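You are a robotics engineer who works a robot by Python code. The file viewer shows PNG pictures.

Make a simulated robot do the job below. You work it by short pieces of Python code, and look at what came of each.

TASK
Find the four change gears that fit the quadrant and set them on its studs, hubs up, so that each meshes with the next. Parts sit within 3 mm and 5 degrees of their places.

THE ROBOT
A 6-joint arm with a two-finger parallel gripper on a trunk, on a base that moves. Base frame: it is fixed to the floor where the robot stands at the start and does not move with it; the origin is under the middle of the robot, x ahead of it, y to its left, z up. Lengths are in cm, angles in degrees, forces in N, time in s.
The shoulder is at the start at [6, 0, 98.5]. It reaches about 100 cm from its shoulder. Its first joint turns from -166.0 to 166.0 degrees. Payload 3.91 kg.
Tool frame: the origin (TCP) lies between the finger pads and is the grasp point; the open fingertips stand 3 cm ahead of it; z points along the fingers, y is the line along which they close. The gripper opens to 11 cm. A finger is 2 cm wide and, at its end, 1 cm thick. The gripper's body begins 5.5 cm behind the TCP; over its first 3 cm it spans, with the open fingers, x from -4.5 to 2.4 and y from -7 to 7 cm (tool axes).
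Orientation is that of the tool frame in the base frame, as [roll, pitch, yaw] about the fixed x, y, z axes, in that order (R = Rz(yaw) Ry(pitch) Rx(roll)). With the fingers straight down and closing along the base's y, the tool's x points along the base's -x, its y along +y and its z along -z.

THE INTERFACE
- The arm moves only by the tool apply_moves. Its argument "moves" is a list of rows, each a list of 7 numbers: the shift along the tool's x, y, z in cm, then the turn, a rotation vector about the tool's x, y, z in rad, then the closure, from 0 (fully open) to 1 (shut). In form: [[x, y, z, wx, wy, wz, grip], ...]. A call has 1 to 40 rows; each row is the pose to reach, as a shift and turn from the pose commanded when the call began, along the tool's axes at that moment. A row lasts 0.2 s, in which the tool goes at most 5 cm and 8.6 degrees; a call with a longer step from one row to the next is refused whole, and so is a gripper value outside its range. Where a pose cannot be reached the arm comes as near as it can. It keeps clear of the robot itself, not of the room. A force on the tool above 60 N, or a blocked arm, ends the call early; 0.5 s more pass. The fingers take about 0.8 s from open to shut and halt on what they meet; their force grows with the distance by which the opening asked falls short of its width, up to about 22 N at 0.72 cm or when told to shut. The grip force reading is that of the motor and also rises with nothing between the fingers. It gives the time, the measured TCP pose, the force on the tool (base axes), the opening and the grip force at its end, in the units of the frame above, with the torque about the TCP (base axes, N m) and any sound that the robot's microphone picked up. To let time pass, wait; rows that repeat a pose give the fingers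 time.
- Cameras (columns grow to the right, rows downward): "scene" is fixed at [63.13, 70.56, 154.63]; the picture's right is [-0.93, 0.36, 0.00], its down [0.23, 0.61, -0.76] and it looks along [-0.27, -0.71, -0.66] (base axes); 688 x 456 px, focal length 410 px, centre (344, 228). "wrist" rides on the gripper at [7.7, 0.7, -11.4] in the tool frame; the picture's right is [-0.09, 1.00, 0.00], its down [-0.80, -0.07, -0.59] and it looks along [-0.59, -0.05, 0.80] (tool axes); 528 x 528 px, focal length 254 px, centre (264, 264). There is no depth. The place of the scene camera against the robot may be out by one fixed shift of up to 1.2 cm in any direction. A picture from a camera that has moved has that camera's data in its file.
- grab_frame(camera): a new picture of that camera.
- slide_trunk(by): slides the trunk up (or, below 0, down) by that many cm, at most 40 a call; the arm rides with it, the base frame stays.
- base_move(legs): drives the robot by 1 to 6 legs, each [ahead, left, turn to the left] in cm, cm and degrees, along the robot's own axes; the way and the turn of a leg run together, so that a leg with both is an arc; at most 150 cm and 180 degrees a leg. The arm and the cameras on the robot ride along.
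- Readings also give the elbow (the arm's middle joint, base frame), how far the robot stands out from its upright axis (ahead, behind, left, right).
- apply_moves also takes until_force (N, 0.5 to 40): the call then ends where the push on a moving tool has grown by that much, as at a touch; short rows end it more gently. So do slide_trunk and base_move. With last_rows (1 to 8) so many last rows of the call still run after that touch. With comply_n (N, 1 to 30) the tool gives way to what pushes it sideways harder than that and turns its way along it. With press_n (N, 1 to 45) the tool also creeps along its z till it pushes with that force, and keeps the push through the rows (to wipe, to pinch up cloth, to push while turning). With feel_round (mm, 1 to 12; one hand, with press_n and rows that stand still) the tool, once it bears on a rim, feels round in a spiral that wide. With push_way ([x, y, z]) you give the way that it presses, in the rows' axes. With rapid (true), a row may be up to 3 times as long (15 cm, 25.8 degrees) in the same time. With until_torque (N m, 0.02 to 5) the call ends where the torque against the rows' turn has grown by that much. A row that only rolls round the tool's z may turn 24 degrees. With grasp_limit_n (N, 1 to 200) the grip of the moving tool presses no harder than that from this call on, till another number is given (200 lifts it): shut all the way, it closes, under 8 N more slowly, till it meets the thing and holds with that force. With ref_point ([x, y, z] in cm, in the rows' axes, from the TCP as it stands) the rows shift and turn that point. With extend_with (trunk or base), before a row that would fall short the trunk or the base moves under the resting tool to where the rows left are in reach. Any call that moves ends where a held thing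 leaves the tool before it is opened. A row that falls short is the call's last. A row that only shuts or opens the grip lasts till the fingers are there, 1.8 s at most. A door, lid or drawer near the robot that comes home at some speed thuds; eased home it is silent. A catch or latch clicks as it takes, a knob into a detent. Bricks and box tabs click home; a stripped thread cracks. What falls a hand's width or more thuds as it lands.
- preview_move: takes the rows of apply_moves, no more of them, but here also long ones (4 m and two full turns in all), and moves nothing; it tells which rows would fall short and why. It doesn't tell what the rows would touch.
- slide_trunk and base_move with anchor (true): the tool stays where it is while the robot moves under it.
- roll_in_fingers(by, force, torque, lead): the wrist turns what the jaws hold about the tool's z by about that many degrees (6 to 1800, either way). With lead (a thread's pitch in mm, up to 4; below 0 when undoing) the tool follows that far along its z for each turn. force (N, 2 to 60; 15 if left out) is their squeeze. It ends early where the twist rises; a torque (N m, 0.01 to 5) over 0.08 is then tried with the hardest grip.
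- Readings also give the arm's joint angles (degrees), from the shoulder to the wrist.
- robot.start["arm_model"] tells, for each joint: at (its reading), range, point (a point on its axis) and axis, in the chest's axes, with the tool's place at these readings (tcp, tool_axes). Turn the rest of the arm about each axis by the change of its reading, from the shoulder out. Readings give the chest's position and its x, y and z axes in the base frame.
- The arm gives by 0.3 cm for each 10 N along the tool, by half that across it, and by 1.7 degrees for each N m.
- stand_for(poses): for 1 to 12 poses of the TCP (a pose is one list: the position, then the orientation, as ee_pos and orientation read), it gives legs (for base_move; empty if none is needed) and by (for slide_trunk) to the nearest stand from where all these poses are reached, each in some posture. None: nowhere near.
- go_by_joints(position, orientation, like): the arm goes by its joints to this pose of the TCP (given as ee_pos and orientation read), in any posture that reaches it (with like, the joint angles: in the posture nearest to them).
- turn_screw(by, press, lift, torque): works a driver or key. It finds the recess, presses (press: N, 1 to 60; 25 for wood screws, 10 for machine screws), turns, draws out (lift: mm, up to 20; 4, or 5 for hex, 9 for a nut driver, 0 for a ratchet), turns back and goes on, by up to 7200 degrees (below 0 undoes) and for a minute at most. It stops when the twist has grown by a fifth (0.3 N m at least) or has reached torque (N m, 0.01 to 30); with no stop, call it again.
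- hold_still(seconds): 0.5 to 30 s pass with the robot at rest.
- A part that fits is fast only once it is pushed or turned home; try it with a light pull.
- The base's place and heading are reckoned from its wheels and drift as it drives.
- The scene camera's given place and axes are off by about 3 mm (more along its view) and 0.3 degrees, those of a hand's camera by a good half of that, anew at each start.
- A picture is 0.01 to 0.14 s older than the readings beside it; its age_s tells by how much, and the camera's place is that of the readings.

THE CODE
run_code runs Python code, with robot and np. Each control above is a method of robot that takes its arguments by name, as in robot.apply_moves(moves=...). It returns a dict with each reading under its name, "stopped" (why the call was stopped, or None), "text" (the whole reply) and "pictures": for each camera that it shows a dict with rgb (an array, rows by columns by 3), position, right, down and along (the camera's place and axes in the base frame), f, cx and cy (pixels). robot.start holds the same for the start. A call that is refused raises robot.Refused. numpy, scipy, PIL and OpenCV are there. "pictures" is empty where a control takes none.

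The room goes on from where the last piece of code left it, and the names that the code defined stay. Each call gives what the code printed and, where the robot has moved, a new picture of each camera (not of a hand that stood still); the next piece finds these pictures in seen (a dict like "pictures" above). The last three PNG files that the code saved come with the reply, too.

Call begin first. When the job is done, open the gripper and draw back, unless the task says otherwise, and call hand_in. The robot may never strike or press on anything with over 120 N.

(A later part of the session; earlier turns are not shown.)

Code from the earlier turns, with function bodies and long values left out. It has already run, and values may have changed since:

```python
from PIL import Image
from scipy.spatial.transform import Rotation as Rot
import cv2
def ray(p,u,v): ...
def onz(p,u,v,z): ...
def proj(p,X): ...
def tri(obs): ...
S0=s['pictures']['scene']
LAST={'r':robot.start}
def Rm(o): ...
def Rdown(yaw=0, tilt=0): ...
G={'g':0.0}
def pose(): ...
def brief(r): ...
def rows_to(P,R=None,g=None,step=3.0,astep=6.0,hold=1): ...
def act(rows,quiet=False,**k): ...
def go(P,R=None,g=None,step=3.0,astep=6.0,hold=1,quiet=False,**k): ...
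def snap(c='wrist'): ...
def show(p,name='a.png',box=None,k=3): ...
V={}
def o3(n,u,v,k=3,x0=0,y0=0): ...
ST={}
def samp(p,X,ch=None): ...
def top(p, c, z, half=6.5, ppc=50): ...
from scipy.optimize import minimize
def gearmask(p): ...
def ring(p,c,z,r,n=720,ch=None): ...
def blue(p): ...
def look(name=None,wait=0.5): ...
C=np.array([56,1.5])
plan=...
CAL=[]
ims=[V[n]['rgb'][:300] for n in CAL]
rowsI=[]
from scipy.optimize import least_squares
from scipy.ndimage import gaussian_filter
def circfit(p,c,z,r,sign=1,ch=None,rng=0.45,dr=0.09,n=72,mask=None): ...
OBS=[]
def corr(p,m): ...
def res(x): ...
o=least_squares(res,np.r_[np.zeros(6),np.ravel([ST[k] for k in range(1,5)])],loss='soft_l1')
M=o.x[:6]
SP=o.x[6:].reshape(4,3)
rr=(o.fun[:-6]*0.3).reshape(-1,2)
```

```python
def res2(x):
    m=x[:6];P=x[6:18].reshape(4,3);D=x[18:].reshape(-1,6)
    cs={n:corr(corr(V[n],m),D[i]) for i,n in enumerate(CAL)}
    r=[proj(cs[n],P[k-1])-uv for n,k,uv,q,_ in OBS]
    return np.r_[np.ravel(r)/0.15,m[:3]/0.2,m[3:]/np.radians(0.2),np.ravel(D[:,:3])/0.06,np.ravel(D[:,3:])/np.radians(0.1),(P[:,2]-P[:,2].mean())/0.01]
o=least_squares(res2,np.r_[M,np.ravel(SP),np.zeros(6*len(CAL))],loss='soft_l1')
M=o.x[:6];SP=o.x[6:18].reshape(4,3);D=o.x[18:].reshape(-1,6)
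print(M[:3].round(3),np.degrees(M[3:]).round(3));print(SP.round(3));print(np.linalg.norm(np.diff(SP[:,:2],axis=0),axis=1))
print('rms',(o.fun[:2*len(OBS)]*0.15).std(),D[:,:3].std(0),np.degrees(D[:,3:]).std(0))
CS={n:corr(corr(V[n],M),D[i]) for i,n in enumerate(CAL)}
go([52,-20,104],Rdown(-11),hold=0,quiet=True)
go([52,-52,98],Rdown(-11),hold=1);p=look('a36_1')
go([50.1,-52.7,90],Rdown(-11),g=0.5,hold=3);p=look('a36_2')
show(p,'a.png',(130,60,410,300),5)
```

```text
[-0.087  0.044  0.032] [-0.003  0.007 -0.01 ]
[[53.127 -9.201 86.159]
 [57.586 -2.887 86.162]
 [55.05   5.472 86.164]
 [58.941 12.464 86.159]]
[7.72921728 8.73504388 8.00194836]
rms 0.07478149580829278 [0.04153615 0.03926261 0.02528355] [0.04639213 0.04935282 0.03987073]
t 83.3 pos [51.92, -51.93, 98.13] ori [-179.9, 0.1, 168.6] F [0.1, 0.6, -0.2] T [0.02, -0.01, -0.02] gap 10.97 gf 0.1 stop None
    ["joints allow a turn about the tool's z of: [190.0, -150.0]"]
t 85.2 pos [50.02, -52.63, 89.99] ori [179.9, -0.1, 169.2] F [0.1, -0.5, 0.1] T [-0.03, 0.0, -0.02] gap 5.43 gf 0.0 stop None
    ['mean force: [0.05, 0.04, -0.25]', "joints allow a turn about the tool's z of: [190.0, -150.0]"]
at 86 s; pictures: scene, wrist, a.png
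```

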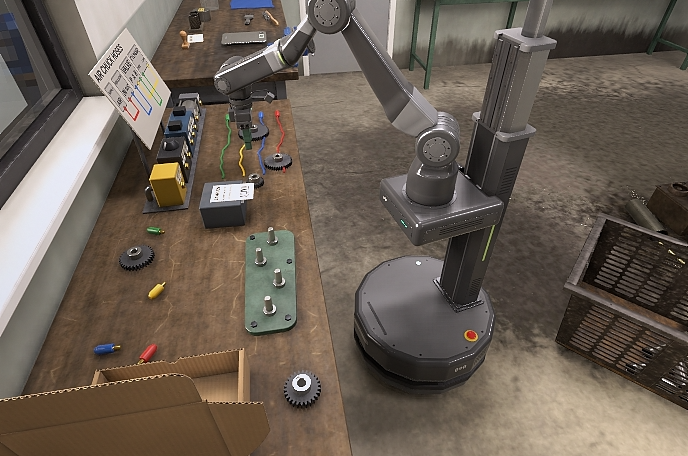

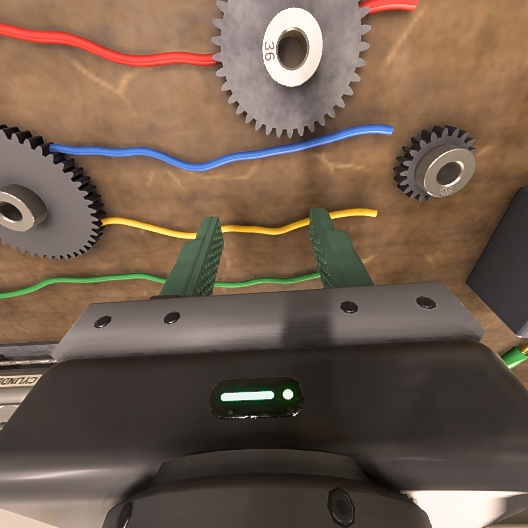

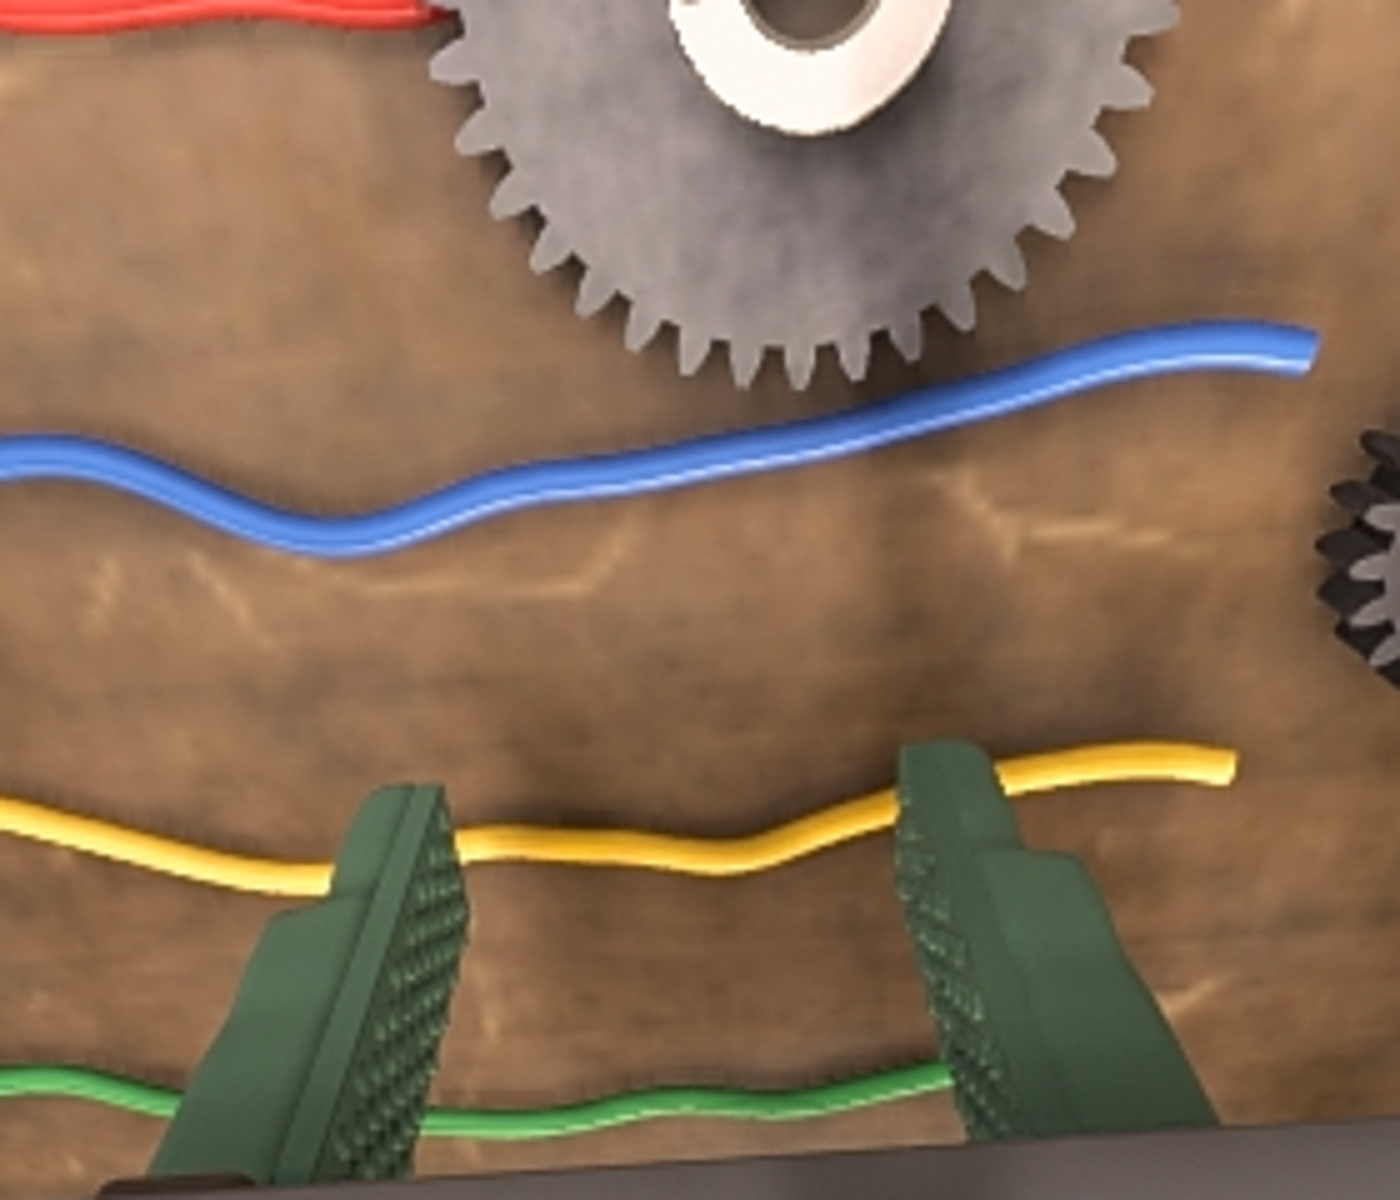

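```python
p2=look('a36_3',1.0)
sc=snap('scene')
Image.fromarray(np.hstack([V['r2']['rgb'][:300],V['a36_1']['rgb'][:300],V['a36_3']['rgb'][:300]])).save('a.png')
A=np.hstack([S0['rgb'][100:200,210:310],sc['rgb'][100:200,210:310]]);show(A,'b.png',None,7)
print(np.abs(V['a36_3']['rgb'].astype(int)-V['a36_2']['rgb'])[:140,210:370].mean())
print(LAST['r']['text'])
```

```text
5.715758928571429
clock: 86.8
ee_pos: [50.03, -52.63, 90.0]
orientation: [179.9, -0.1, 169.2]
ft_force: [-0.5, -0.5, -0.3]
mean force: [0.17, 0.1, 0.12]
ft_torque: [0.02, -0.01, 0.04]
finger_gap: 5.43
grip_force: 0.0
joint angles: [32.3, 49.1, 0.0, 66.1, 0.0, 64.8, -21.5]
elbow: [27.66, -30.72, 130.48]
trunk travel left (down, up): [-40.0, 14.0]
robot x, y, heading: [-3.19, -14.94, -0.0]
stands out: [62.1, 28.0, 28.0, 43.5]
chest position: [-2.86, -15.03, 98.45]
chest axes: [[1.0, -0.0006, -0.0013], [0.0006, 1.0, 0.0012], [0.0013, -0.0012, 1.0]]
at 87 s; pictures: scene, wrist, a.png, b.png
```

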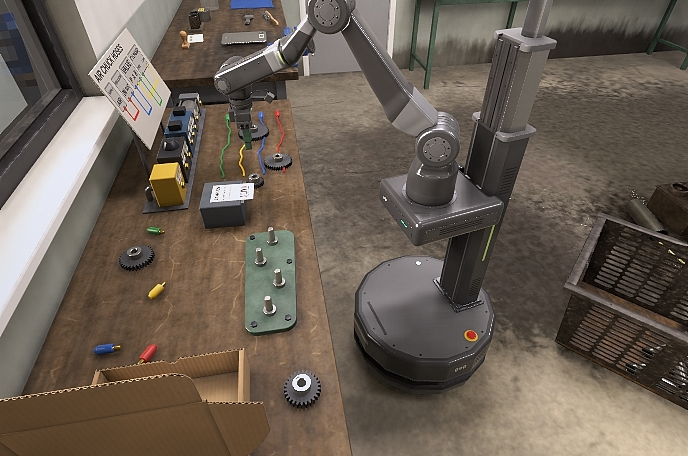

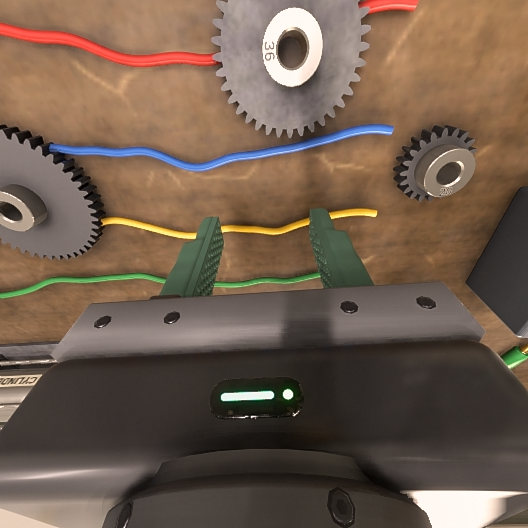

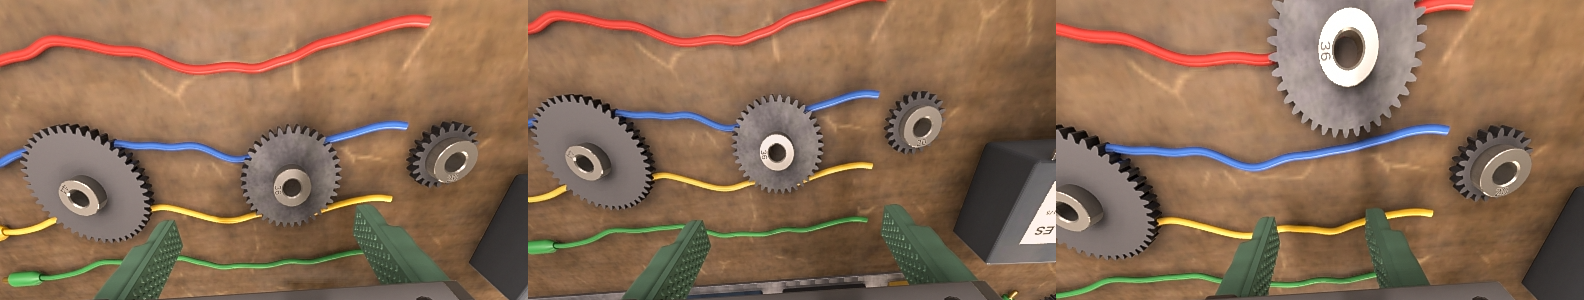

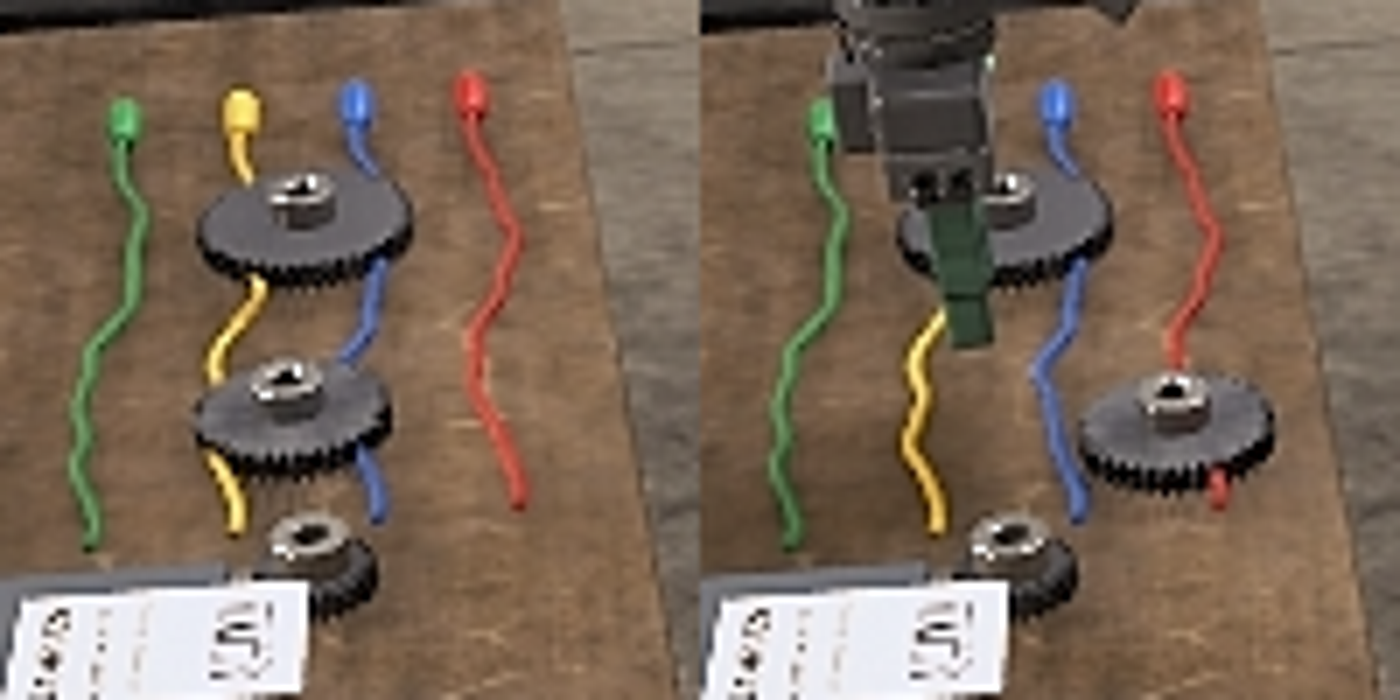

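```python
def cp(p): return corr(p,M)
def toothw(rel,w=(0.27,0.175,0.05)):
    return np.interp(rel,[-0.3125,0,0.25],w)
def gearfit(p,c,z,N,rng=0.4,fitz=True,amask=None,verbose=False):
    rp=N*0.125
    na=N*16;a=np.arange(na)*2*np.pi/na
    if amask is not None: a=a[amask(a)]
    rel=np.linspace(-0.42,0.42,13)
    A,RL=np.meshgrid(a,rel)
    im=p['rgb'].astype(float);chs=[np.log(im[...,i]+15) for i in range(3)]
    def S(X): return np.stack([samp(p,X,ch) for ch in chs],-1)
    def pts(x,A,Rr): return np.stack([x[0]+Rr*np.cos(A),x[1]+Rr*np.sin(A),np.full(A.shape,x[2])],-1)
    o=np.array(p['position'])
    def cen(x): # x[0:2] on the plane z, x[2] true height along that ray
        t=(x[2]-o[2])/(z-o[2]);return np.r_[o[:2]+t*(np.array(x[:2])-o[:2]),x[2]]
    def topn(x):
        c3=cen(x)
        ref=S(pts(c3,a,np.full(a.shape,rp-0.5)));v=S(pts(c3,A,rp+RL))
        d=v-ref[None];l=d.mean(-1);chroma=d-l[...,None]
        e=np.sqrt((l/0.45)**2+(chroma**2).sum(-1)/0.16**2)
        return np.clip(1.15-e,0,1)
    def tmpl(ph):
        da=((A-ph+np.pi/N)%(2*np.pi/N)-np.pi/N)*(rp+RL)
        s=np.minimum(toothw(RL)-np.abs(da),0.25-RL); s=np.maximum(s,-0.3125-RL)
        return 1/(1+np.exp(-s/0.025))
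    def ph0(T):
        k=np.abs(rel)<0.2;return np.angle((T[k]*np.exp(1j*N*A[k])).sum())/N
    def cost(x):
        T=topn([x[0],x[1],x[3] if fitz else z]);return np.mean((T-tmpl(x[2]))**2)
    best=None
    g=np.arange(-rng,rng+.01,0.1)
    for i in g:
        for j in g:
            T=topn([c[0]+i,c[1]+j,z]);ph=ph0(T);cc=np.mean((T-tmpl(ph))**2)
            if best is None or cc<best[0]: best=(cc,c[0]+i,c[1]+j,ph)
    x0=np.array([*best[1:],z])
    oo=minimize(cost,x0,method='Nelder-Mead',options=dict(initial_simplex=np.vstack([x0,x0+np.diag([.05,.05,.01,.15])]),xatol=2e-3,fatol=1e-6))
    x=oo.x;c3=cen([x[0],x[1],x[3] if fitz else z])
    return dict(c=c3,ph=np.degrees(x[2])%(360/N),cost=oo.fun,N=N,c_at_z=x[:2])
def outline(f):
    N=f['N'];rp=N*.125;P=[]
    for k in range(N):
        a0=np.radians(f['ph'])+k*2*np.pi/N
        for rel,sg in[(-.3125,-1),(0,-1),(.25,-1),(.25,1),(0,1),(-.3125,1)]:
            r=rp+rel;a=a0+sg*toothw(rel)/r;P.append([f['c'][0]+r*np.cos(a),f['c'][1]+r*np.sin(a),f['c'][2]])
    return np.array(P)
def circ(c,r): 
    a=np.linspace(0,2*np.pi,60);return np.c_[c[0]+r*np.cos(a),c[1]+r*np.sin(a),np.full(60,c[2])]
def draw(p,curves,name='a.png',box=(0,0,528,300),k=3):
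    im=np.array(Image.fromarray(p['rgb']).crop(box).resize((int((box[2]-box[0])*k),int((box[3]-box[1])*k)),Image.BICUBIC))
    for P in curves:
        uv=(proj(p,P)-box[:2])*k-0.5
        cv2.polylines(im,[np.round(uv*16).astype(np.int32)],True,(255,0,0),1,cv2.LINE_AA,4)
    Image.fromarray(im).save(name)
c0=onz(cp(V['a36_3']),292,47,82.85);print(c0)
go([c0[0]+2,c0[1]-5,93],Rdown(-11),hold=1);pa=cp(look('a36_4'))
go([c0[0]+1,c0[1],91],Rdown(-11),hold=1);pb=cp(look('a36_5'))
for p in (pa,pb):
    f=gearfit(p,c0,81.55,36);print(f)
    h,q=circfit(p,c0,82.85,1.65);print(h,q)
draw(pb,[outline(f),circ([*h[:2],82.85],h[2])],'a.png',(160,40,400,280),5)
```

```text
[ 41.88489674 -48.56879109  82.85      ]
t 88.1 pos [44.11, -53.47, 93.02] ori [179.9, 0.1, 168.7] F [0.7, 0.1, -0.3] T [0.0, -0.01, 0.02] gap 5.43 gf 0.1 stop None
    ["joints allow a turn about the tool's z of: [190.0, -140.0]"]
t 89.3 pos [42.9, -48.77, 90.91] ori [-179.9, -0.2, 169.2] F [0.2, 0.4, 0.4] T [-0.03, -0.01, 0.0] gap 5.43 gf 0.1 stop None
    ["joints allow a turn about the tool's z of: [190.0, -150.0]"]
{'c': array([ 42.01301999, -48.49983674,  81.34165219]), 'ph': np.float64(7.412680416467811), 'cost': np.float64(0.009679843879205756), 'N': 36, 'c_at_z': array([ 41.96718787, -48.52533274])}
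[ 42.02892803 -48.49954159   1.69285358] 0.8342535768647719
{'c': array([ 41.98643215, -48.52646261,  81.36813771]), 'ph': np.float64(7.390851061836506), 'cost': np.float64(0.010257585375407446), 'N': 36, 'c_at_z': array([ 41.93097354, -48.51037333])}
[ 42.01809712 -48.53631074   1.70001499] 0.9125898349667003
at 90 s; pictures: scene, wrist, a.png
```

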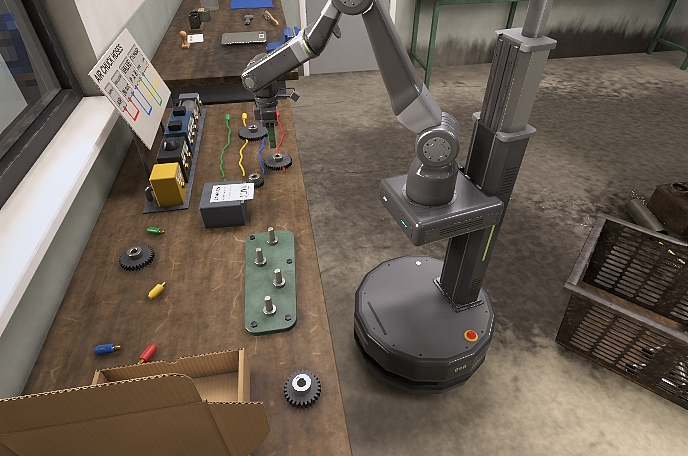

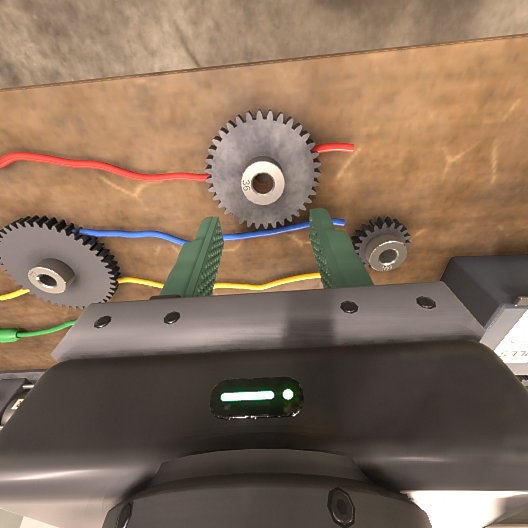

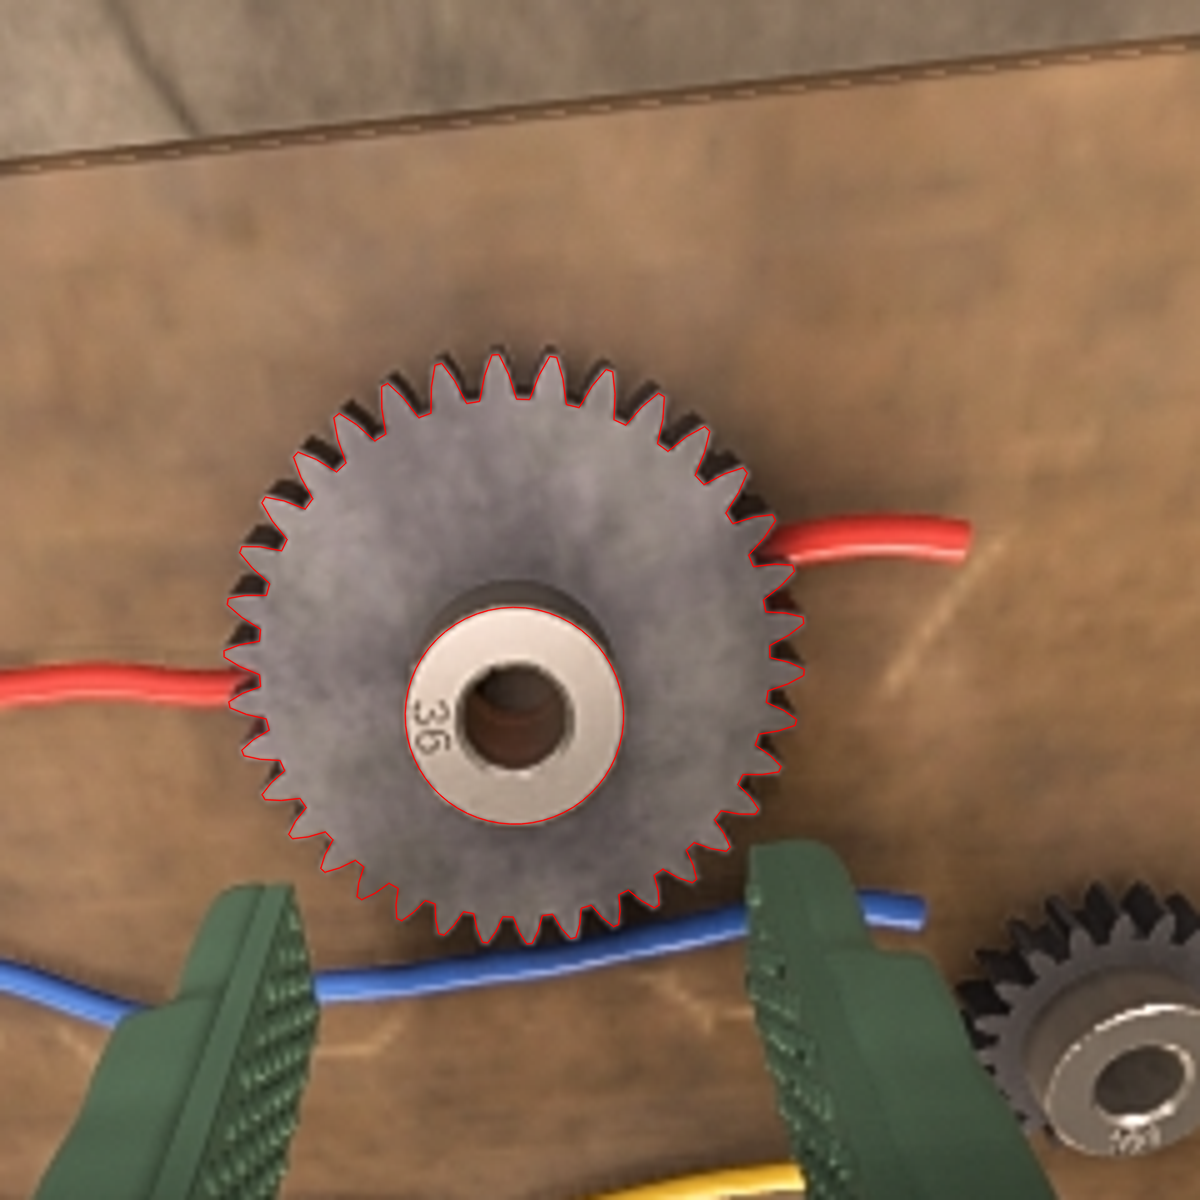

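```python
CMD={'p':pose()[0],'R':pose()[1]}
def blend(k):
    p,R=pose()
    CMD['p']=CMD['p']+k*(p-CMD['p'])
    CMD['R']=CMD['R']@Rot.from_rotvec(k*Rot.from_matrix(CMD['R'].T@R).as_rotvec()).as_matrix()
def rows_to(P,R=None,g=None,step=3.0,astep=6.0,hold=1):
    p0,R0=CMD['p'],CMD['R']
    if R is None: R=R0
    if g is None: g=G['g']
    d=R0.T@(np.array(P,float)-p0); w=Rot.from_matrix(R0.T@R).as_rotvec()
    n=int(max(1,np.ceil(np.linalg.norm(d)/step),np.ceil(np.degrees(np.linalg.norm(w))/astep)))
    rows=[list(d*(i/n))+list(w*(i/n))+[g] for i in range(1,n+1)]
    rows+= [rows[-1]]*hold
    return [[float(x) for x in r] for r in rows]
def act(rows,quiet=False,k_=0.25,**k):
    r=robot.apply_moves(moves=rows,**k);LAST['r']=r;G['g']=rows[-1][6]
    l=np.array(rows[-1]);CMD['p']=CMD['p']+CMD['R']@l[:3];CMD['R']=CMD['R']@Rot.from_rotvec(l[3:6]).as_matrix()
    err=pose()[0]-CMD['p']
    if r['stopped'] or np.linalg.norm(err)>0.6 or 'press_n' in k or 'comply_n' in k: blend(1.0)
    elif np.linalg.norm(r['ft_force'])<3: blend(k_)
    if not quiet or r['stopped']: brief(r);print('    cmd',CMD['p'].round(2))
    return r
def rel(d,dyaw=0,**k):
    return go(CMD['p']+np.array(d,float),Rot.from_euler('z',dyaw,degrees=True).as_matrix()@CMD['R'],**k)
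def cam2tool(p):
    # tool pose from the camera's given pose (nominal mount)
    Rc=np.array([p['right'],p['down'],p['along']]).T
    R=Rc@RTC.T;return np.array(p['position'])-R@PTC,R
RTC=Rot.from_matrix([V[n]['tR'].T@np.array([V[n]['right'],V[n]['down'],V[n]['along']]).T for n in CAL]).mean().as_matrix()
PTC=np.mean([V[n]['tR'].T@(V[n]['position']-V[n]['tp']) for n in CAL],0);print(PTC,RTC.round(3))
go([42.0,-48.52,88],Rdown(-11),g=0.55,hold=2)
go([42.0,-48.52,86.6],Rdown(-11),hold=1)
p=cp(look('a36_6'));h,q=circfit(p,[42,-48.5],82.85,1.7);print(h,q,cam2tool(V['a36_6'])[0])
if q>0.5 and np.hypot(h[0]-42,h[1]+48.52)<0.25:
    go([42.0,-48.52,84.0],Rdown(-11),step=0.25,until_force=3)
```

```text
[  7.68198584   0.73734282 -11.40894265] [[-0.087 -0.801 -0.592]
 [ 0.996 -0.07  -0.052]
 [ 0.001 -0.594  0.804]]
t 91.0 pos [41.76, -48.39, 87.84] ori [-179.7, 0.3, 168.7] F [0.6, 0.4, 0.1] T [0.0, -0.01, -0.01] gap 4.91 gf 0.0 stop None
    ['mean force: [-0.04, -0.32, -0.08]', "joints allow a turn about the tool's z of: [190.0, -150.0]"]
    cmd [ 41.94 -48.49  87.96]
t 92.2 pos [41.82, -48.45, 86.52] ori [-179.7, 0.3, 168.7] F [-0.2, 0.3, 0.0] T [0.04, 0.0, 0.05] gap 4.91 gf 0.2 stop None
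    ["joints allow a turn about the tool's z of: [190.0, -150.0]"]
    cmd [ 41.96 -48.5   86.58]
[ 42.04745931 -48.65887251   1.70973649] 0.8700760436724716 [ 41.96950167 -48.51382839  86.55497514]
t 95.5 pos [42.08, -48.45, 84.39] ori [-179.8, 0.2, 169.1] F [1.3, -0.9, 0.2] T [0.0, 0.01, -0.03] gap 4.91 gf 0.0 stop stopped in row 11: the force on the tool changed by as much as was asked; the commanded pose now lies on the row's line, as far along as the tool got
    ["joints allow a turn about the tool's z of: [190.0, -150.0]", "stopped in row 11: the force on the tool changed by as much as was asked; the commanded pose now lies on the row's line, as far along as the tool got"]
    cmd [ 42.08 -48.45  84.39]
at 96 s; pictures: scene, wrist
```

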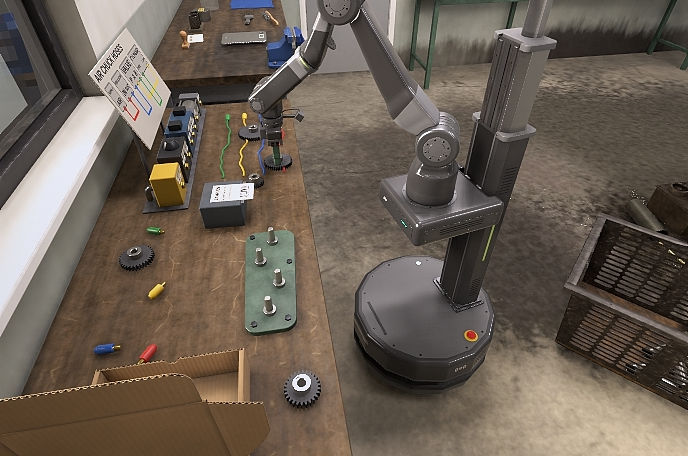

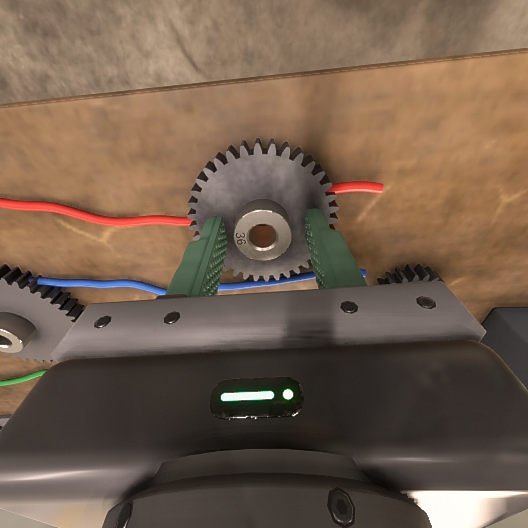

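```python
rel([0,0,0.12],hold=1)
rel([0,0,0],g=0.66,hold=2,quiet=True)
rel([0,0,0],g=1.0,hold=4)
p=look('h36_0')
rel([0,0,2],step=0.5,hold=0,quiet=True)
rel([0,0,10],step=2,hold=1)
p=look('h36_1')
def toolcam(p):
    # the picture with the camera placed in a frame fixed to the tool (z up, x ahead, like the base frame at yaw 0)
    F=np.diag([-1.,1,-1]);q=dict(p);q['position']=F@PTC;q['right'],q['down'],q['along']=(F@RTC).T
    return corr(q,M)
for n in('h36_0','h36_1'):
    q=toolcam(V[n]);f=gearfit(q,[0,0],-3.1,36,amask=lambda a:np.cos(a)<-0.15);print(f);h,qq=circfit(q,[0,0],-1.6,1.7);print(h,qq)
draw(q,[outline(f),circ([*h[:2],-1.6],h[2])],'a.png',(160,100,380,300),6)
```

```text
t 96.0 pos [41.89, -48.39, 84.39] ori [-179.8, 0.2, 169.1] F [0.2, 0.6, -0.1] T [-0.02, 0.01, 0.0] gap 4.91 gf 0.1 stop None
    ["joints allow a turn about the tool's z of: [190.0, -150.0]"]
    cmd [ 42.03 -48.44  84.48]
t 98.8 pos [41.99, -48.3, 84.43] ori [-179.8, 0.0, 169.2] F [-1.4, 1.5, 0.1] T [-0.02, -0.02, -0.01] gap 3.38 gf 22.7 stop None
    ['mean force: [-0.28, 0.93, 0.16]', "joints allow a turn about the tool's z of: [190.0, -150.0]"]
    cmd [ 42.02 -48.4   84.46]
t 102.6 pos [41.89, -48.41, 96.53] ori [-179.7, 0.1, 169.2] F [0.4, 0.2, -6.5] T [-0.01, 0.01, -0.01] gap 3.38 gf 21.9 stop None
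    ["joints allow a turn about the tool's z of: [190.0, -150.0]"]
    cmd [ 42.02 -48.4   96.46]
{'c': array([-0.00490426,  0.03786629, -3.18036695]), 'ph': np.float64(8.419592985886098), 'cost': np.float64(0.01539967904348126), 'N': 36, 'c_at_z': array([-0.04693749,  0.04121447])}
[-0.00832558  0.02133915  1.70525184] 0.7381074526185394
{'c': array([-0.0093219 ,  0.03754119, -3.19630442]), 'ph': np.float64(8.357446476048368), 'cost': np.float64(0.013266981325171736), 'N': 36, 'c_at_z': array([-0.05960661,  0.04155112])}
[-0.02145526  0.02045462  1.70251098] 0.723000573954703
at 103 s; pictures: scene, wrist, a.png
```

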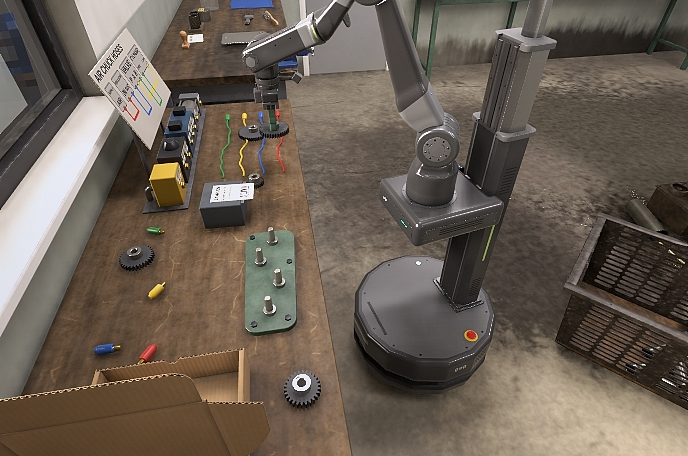

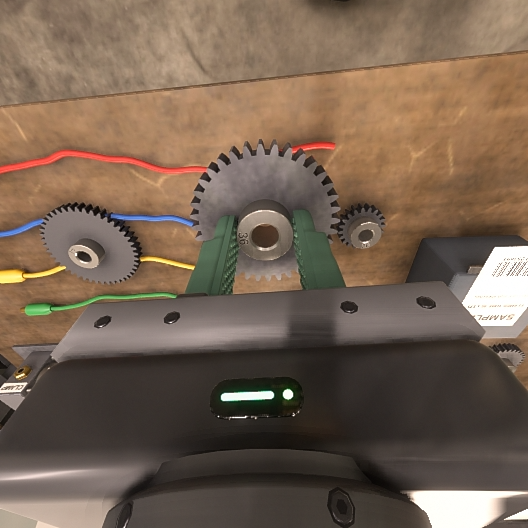

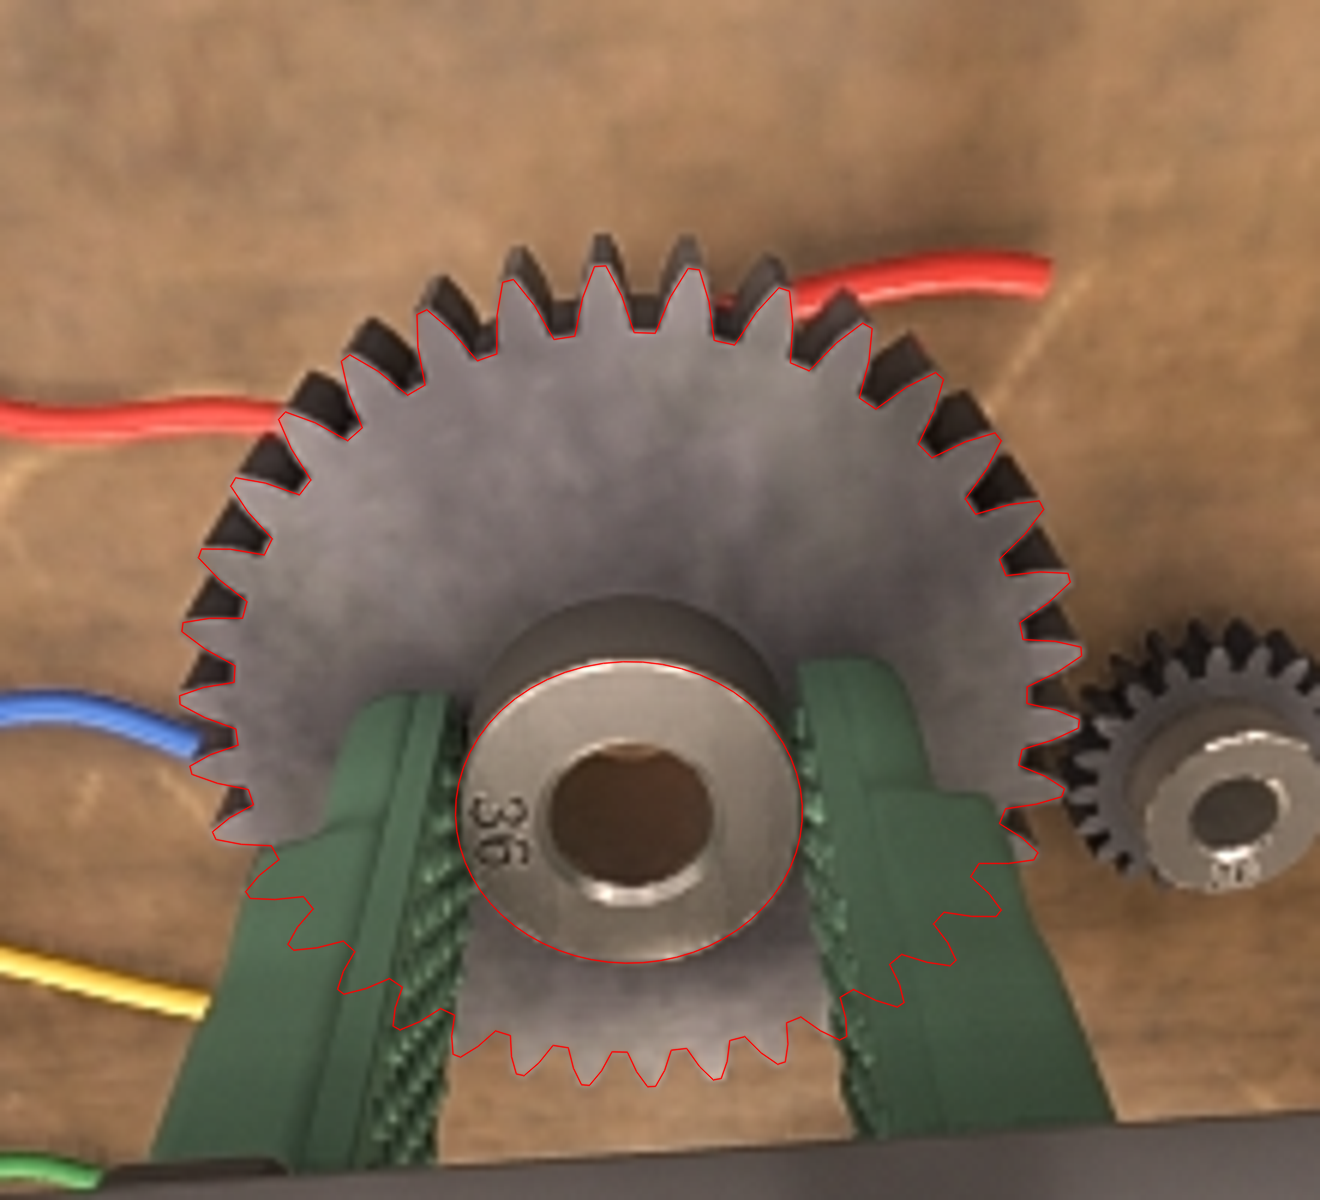

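```python
def localize(p,ks,verbose=True):
    q=cp(p);ob=[]
    for k in ks:
        x,s_=circfit(q,SP[k-1],SP[k-1][2],0.63,rng=0.35)
        ob.append((k,proj(q,[x[0],x[1],SP[k-1][2]]),s_,x-np.r_[SP[k-1][:2],0]))
    def r_(d):
        c=corr(q,d);return np.r_[np.ravel([proj(c,SP[k-1])-uv for k,uv,_,_ in ob])/0.15,d[:3]/0.08,d[3:]/np.radians(0.1)]
    o=least_squares(r_,np.zeros(6))
    if verbose:
        for k,uv,s_,d in ob: print('  stud',k,'q',round(s_,2),'off',d.round(2))
        print('  resid px',(o.fun[:-6]*.15).round(2),'d',o.x[:3].round(2),np.degrees(o.x[3:]).round(2))
    return corr(q,o.x)
def tool2world(p,q):
    # rigid map from the tool-fixed frame of toolcam(p) to the world, by the localized camera q
    t=toolcam(p);Rt=np.array([t['right'],t['down'],t['along']]).T;Rw=np.array([q['right'],q['down'],q['along']]).T
    R=Rw@Rt.T;return R,np.array(q['position'])-R@np.array(t['position'])
def held(p,N,z=-3.18):
    t=toolcam(p);f=gearfit(t,[0,0],z,N,rng=0.3,amask=lambda a:np.cos(a)<-0.2)
    h,qq=circfit(t,f['c'],f['c'][2]+1.56,1.7,rng=0.2)
    print('  held',f['c'].round(3),'ph',round(f['ph'],2),'cost',round(f['cost'],3),'hub',h.round(3),round(qq,2))
    f['h']=h;return f
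rel([0,0,3],hold=0,quiet=True)
go([50,-18,99.5],Rdown(-11),step=2,hold=0,quiet=True)
go([SP[0][0],SP[0][1],96],Rdown(-11),step=2,hold=0,quiet=True)
go([SP[0][0],SP[0][1],91.5],Rdown(-11),step=1,hold=2)
p=look('p36_1');q=localize(p,[2,3,4]);f=held(p,36);R,t=tool2world(p,q)
gc=R@f['c']+t;print('gear',gc.round(3),'need',(SP[0]-gc).round(3),'tilt',np.degrees(R[:2,2]).round(2))
draw(q,[circ(SP[k],0.63) for k in range(4)],'a.png',(100,40,528,300),3.5)
```

```text
t 111.3 pos [53.1, -9.17, 91.33] ori [179.9, -0.1, 169.0] F [0.2, -0.7, -7.4] T [0.01, 0.03, 0.02] gap 3.38 gf 22.2 stop None
    ['mean force: [0.25, 0.2, -7.63]', "joints allow a turn about the tool's z of: [140.0, -190.0]"]
    cmd [53.13 -9.2  91.5 ]
  stud 2 q 0.47 off [-0.04 -0.1   0.68]
  stud 3 q 0.69 off [-0.04 -0.19  0.66]
  stud 4 q 0.33 off [-0.55  0.58  0.62]
  resid px [-0.43  1.67  2.77 -3.74 -2.27  2.37] d [ 1.11 -0.28 -0.17] [ 0.07 -2.83  1.53]
  held [-0.027  0.059 -3.223] ph 8.29 cost 0.027 hub [0.004 0.024 1.721] 0.6
gear [52.881 -8.472 88.057] need [ 0.246 -0.729 -1.899] tilt [0.53 1.13]
at 112 s; pictures: scene, wrist, a.png
```

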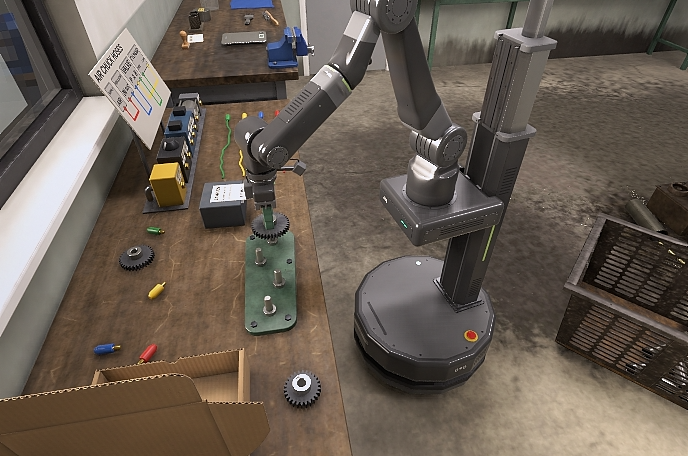

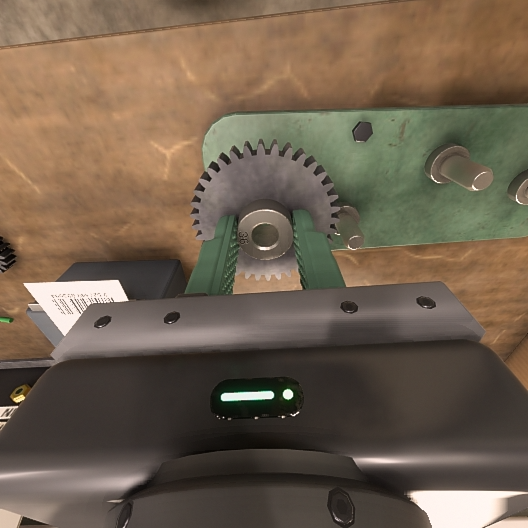

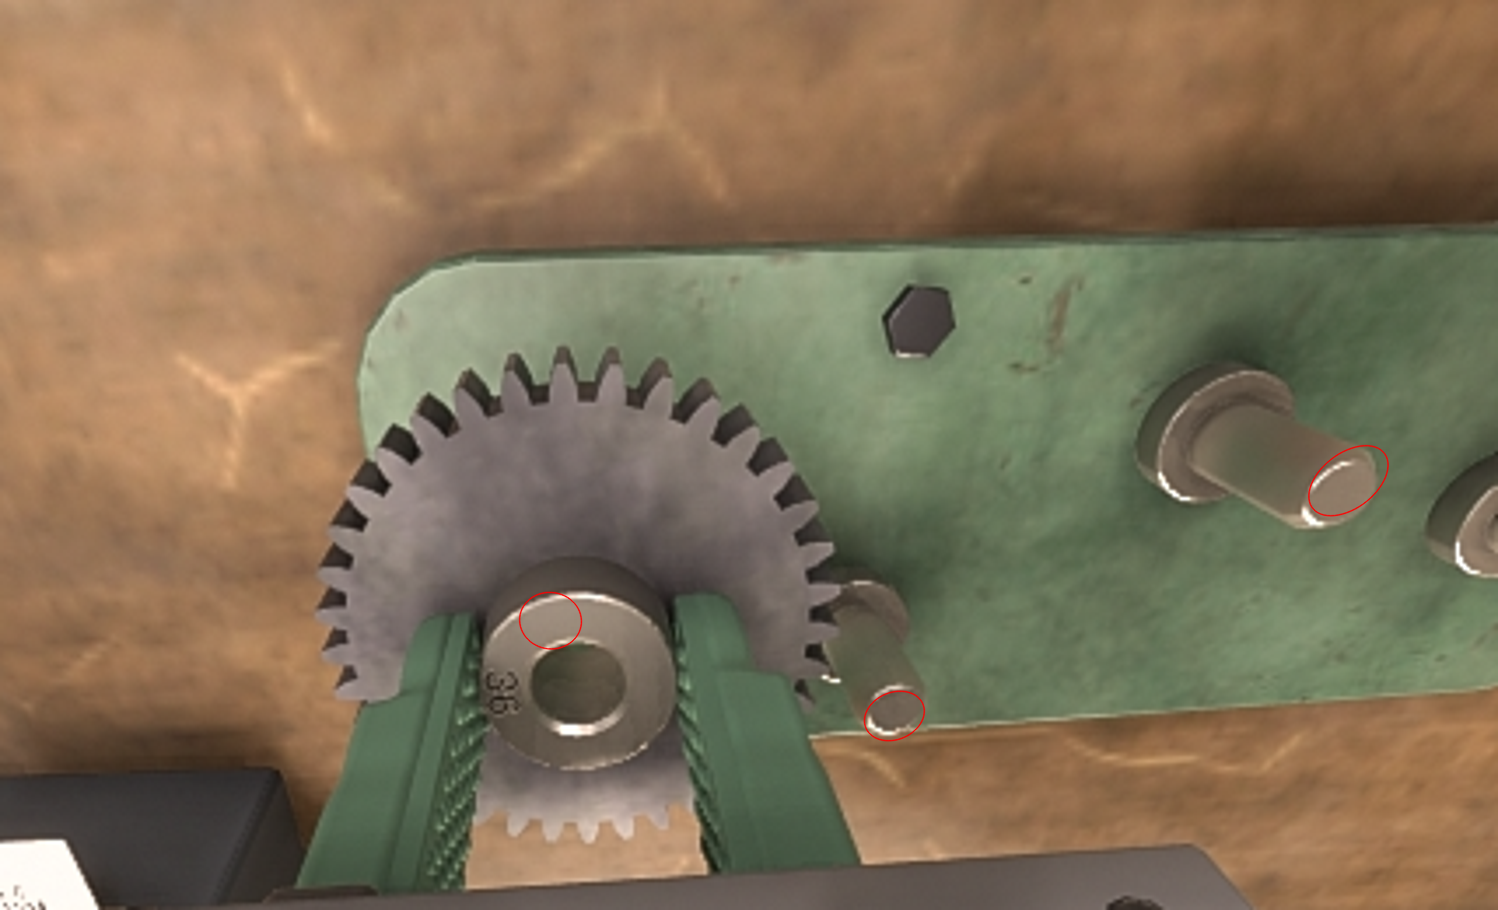

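```python
def gray(p):
    if 'hp' not in p:
        g=np.log(p['rgb'].astype(float).mean(-1)+10);p['hp']=gaussian_filter(g,0.7)
    return p['hp']
def patch(p,c,z,half,ppc=12):
    n=int(round(2*half*ppc))+1;t=(np.arange(n)-(n-1)/2)/ppc
    xx,yy=np.meshgrid(c[0]+t,c[1]+t,indexing='ij')
    X=np.stack([xx,yy,np.full_like(xx,z)],-1);uv=proj(p,X)
    ok=uv[...,0].min()>2 and uv[...,0].max()<526 and uv[...,1].min()>2 and uv[...,1].max()<275
    v=samp(p,X,gray(p));v=gaussian_filter(v,0.8)-gaussian_filter(v,6)
    return v.astype(np.float32),ok
def match(pr,pn,c,z,half=1.5,s=0.5,ppc=12):
    a,ok1=patch(pr,c,z,half+s);b,ok2=patch(pn,c,z,half+s)
    if not(ok1 and ok2): return None
    k=int(round(s*ppc));a=a[k:-k,k:-k]
    m=cv2.matchTemplate(b,a,cv2.TM_CCOEFF_NORMED);i,j=np.unravel_index(m.argmax(),m.shape)
    if i in(0,2*k) or j in(0,2*k): return None
    g=np.array([m[i+1,j]-m[i-1,j],m[i,j+1]-m[i,j-1]])/2
    H=np.array([[m[i+1,j]+m[i-1,j]-2*m[i,j],(m[i+1,j+1]+m[i-1,j-1]-m[i+1,j-1]-m[i-1,j+1])/4],[0,m[i,j+1]+m[i,j-1]-2*m[i,j]]]);H[1,0]=H[0,1]
    if np.linalg.eigvalsh(H).max()>-0.01: return None
    d=-np.linalg.solve(H,g)
    return (np.array([i-k,j-k])+d)/ppc,m[i,j]
# plane heights
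def planez(pts,z0):
    A=[];b=[]
    for c in pts:
        for n in CAL[1:]:
            r=match(CS['c0'],CS[n],c,z0)
            if r and r[1]>0.75:
                e=lambda p:(np.array(c)-p['position'][:2])/(p['position'][2]-z0)
                A+=list(e(CS[n])-e(CS['c0']));b+=list(r[0])
    A=np.array(A);b=np.array(b);o=least_squares(lambda x:(A*x-b)/0.03,[0.],loss='soft_l1');return z0+o.x[0],len(b),np.median(np.abs(A*o.x-b))
print('bench',planez([(48.7,-15.6),(63,-5),(64,3),(64,6),(65,12),(46.5,0),(48,8),(62,-12)],80.4))
print('plate',planez([(50.7,1.5),(54,0),(58.5,4),(54.5,11.5),(50.5,-6),(59,1)],81.7))
```

```text
bench (np.float64(80.26584300137041), 36, np.float64(0.02569143552651522))
plate (np.float64(81.55599238915826), 118, np.float64(0.00949968097358981))
at 112 s; pictures: none, as the robot has not moved
```

```python
ZB,ZP=80.28,81.555
LM=[]
for x in np.arange(44,68,1.5):
    for y in np.arange(-24,26,1.5):
        for z in (ZB,ZP):
            for ref in ('c0','c11','c1'):
                if not patch(CS[ref],(x,y),z,2.0)[1]: continue
                rs=[match(CS[ref],CS[n],(x,y),z) for n in CAL if n!=ref]
                good=[r[0] for r in rs if r and r[1]>0.78 and np.linalg.norm(r[0])<0.07]
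                tot=[r for r in rs if r and r[1]>0.78]
                if len(good)>=3 and len(good)>=0.75*len(tot):
                    LM.append((x,y,z,ref,np.mean(good+[np.zeros(2)],0)));break
print(len(LM),sum(l[2]==ZP for l in LM))
def localize(p,verbose=True,thr=0.75):
    q=cp(p);q.pop('hp',None);gray(q);ob=[]
    for x,y,z,ref,off in LM:
        r=match(CS[ref],q,(x,y),z)
        if r and r[1]>thr: ob.append((np.array([x+off[0],y+off[1],z]),proj(q,[x+r[0][0],y+r[0][1],z])))
    X=np.array([o[0] for o in ob]);U=np.array([o[1] for o in ob])
    def r_(d): return np.r_[np.ravel(proj(corr(q,d),X)-U)/0.35,d[:3]/0.1,d[3:]/np.radians(0.12)]
    o=least_squares(r_,np.zeros(6),loss='soft_l1');o=least_squares(r_,o.x,loss='cauchy')
    e=np.linalg.norm(o.fun[:-6].reshape(-1,2),axis=1)*.35
    if verbose: print('  loc n',len(X),'plate',int((X[:,2]==ZP).sum()),'med px',np.median(e).round(2),'d',o.x[:3].round(2),np.degrees(o.x[3:]).round(2))
    return corr(q,o.x)
q=localize(p);R,t=tool2world(p,q)
f36=held(V['h36_1'],36)
gc=R@f36['c']+t;print('gear',gc.round(3),'need',(SP[0]-gc).round(3),'tilt',np.degrees(R[:2,2]).round(2))
draw(q,[circ(SP[k],0.6) for k in range(4)],'a.png',(280,100,528,280),6)
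```

```text
156 70
  loc n 46 plate 27 med px 0.35 d [ 0.08  0.04 -0.05] [0.1  0.06 0.1 ]
  held [-0.009  0.037 -3.198] ph 8.35 cost 0.012 hub [0.    0.019 1.708] 0.72
gear [53.14  -8.856 88.165] need [-0.013 -0.345 -2.006] tilt [ 0.12 -0.28]
at 112 s; pictures: a.png
```

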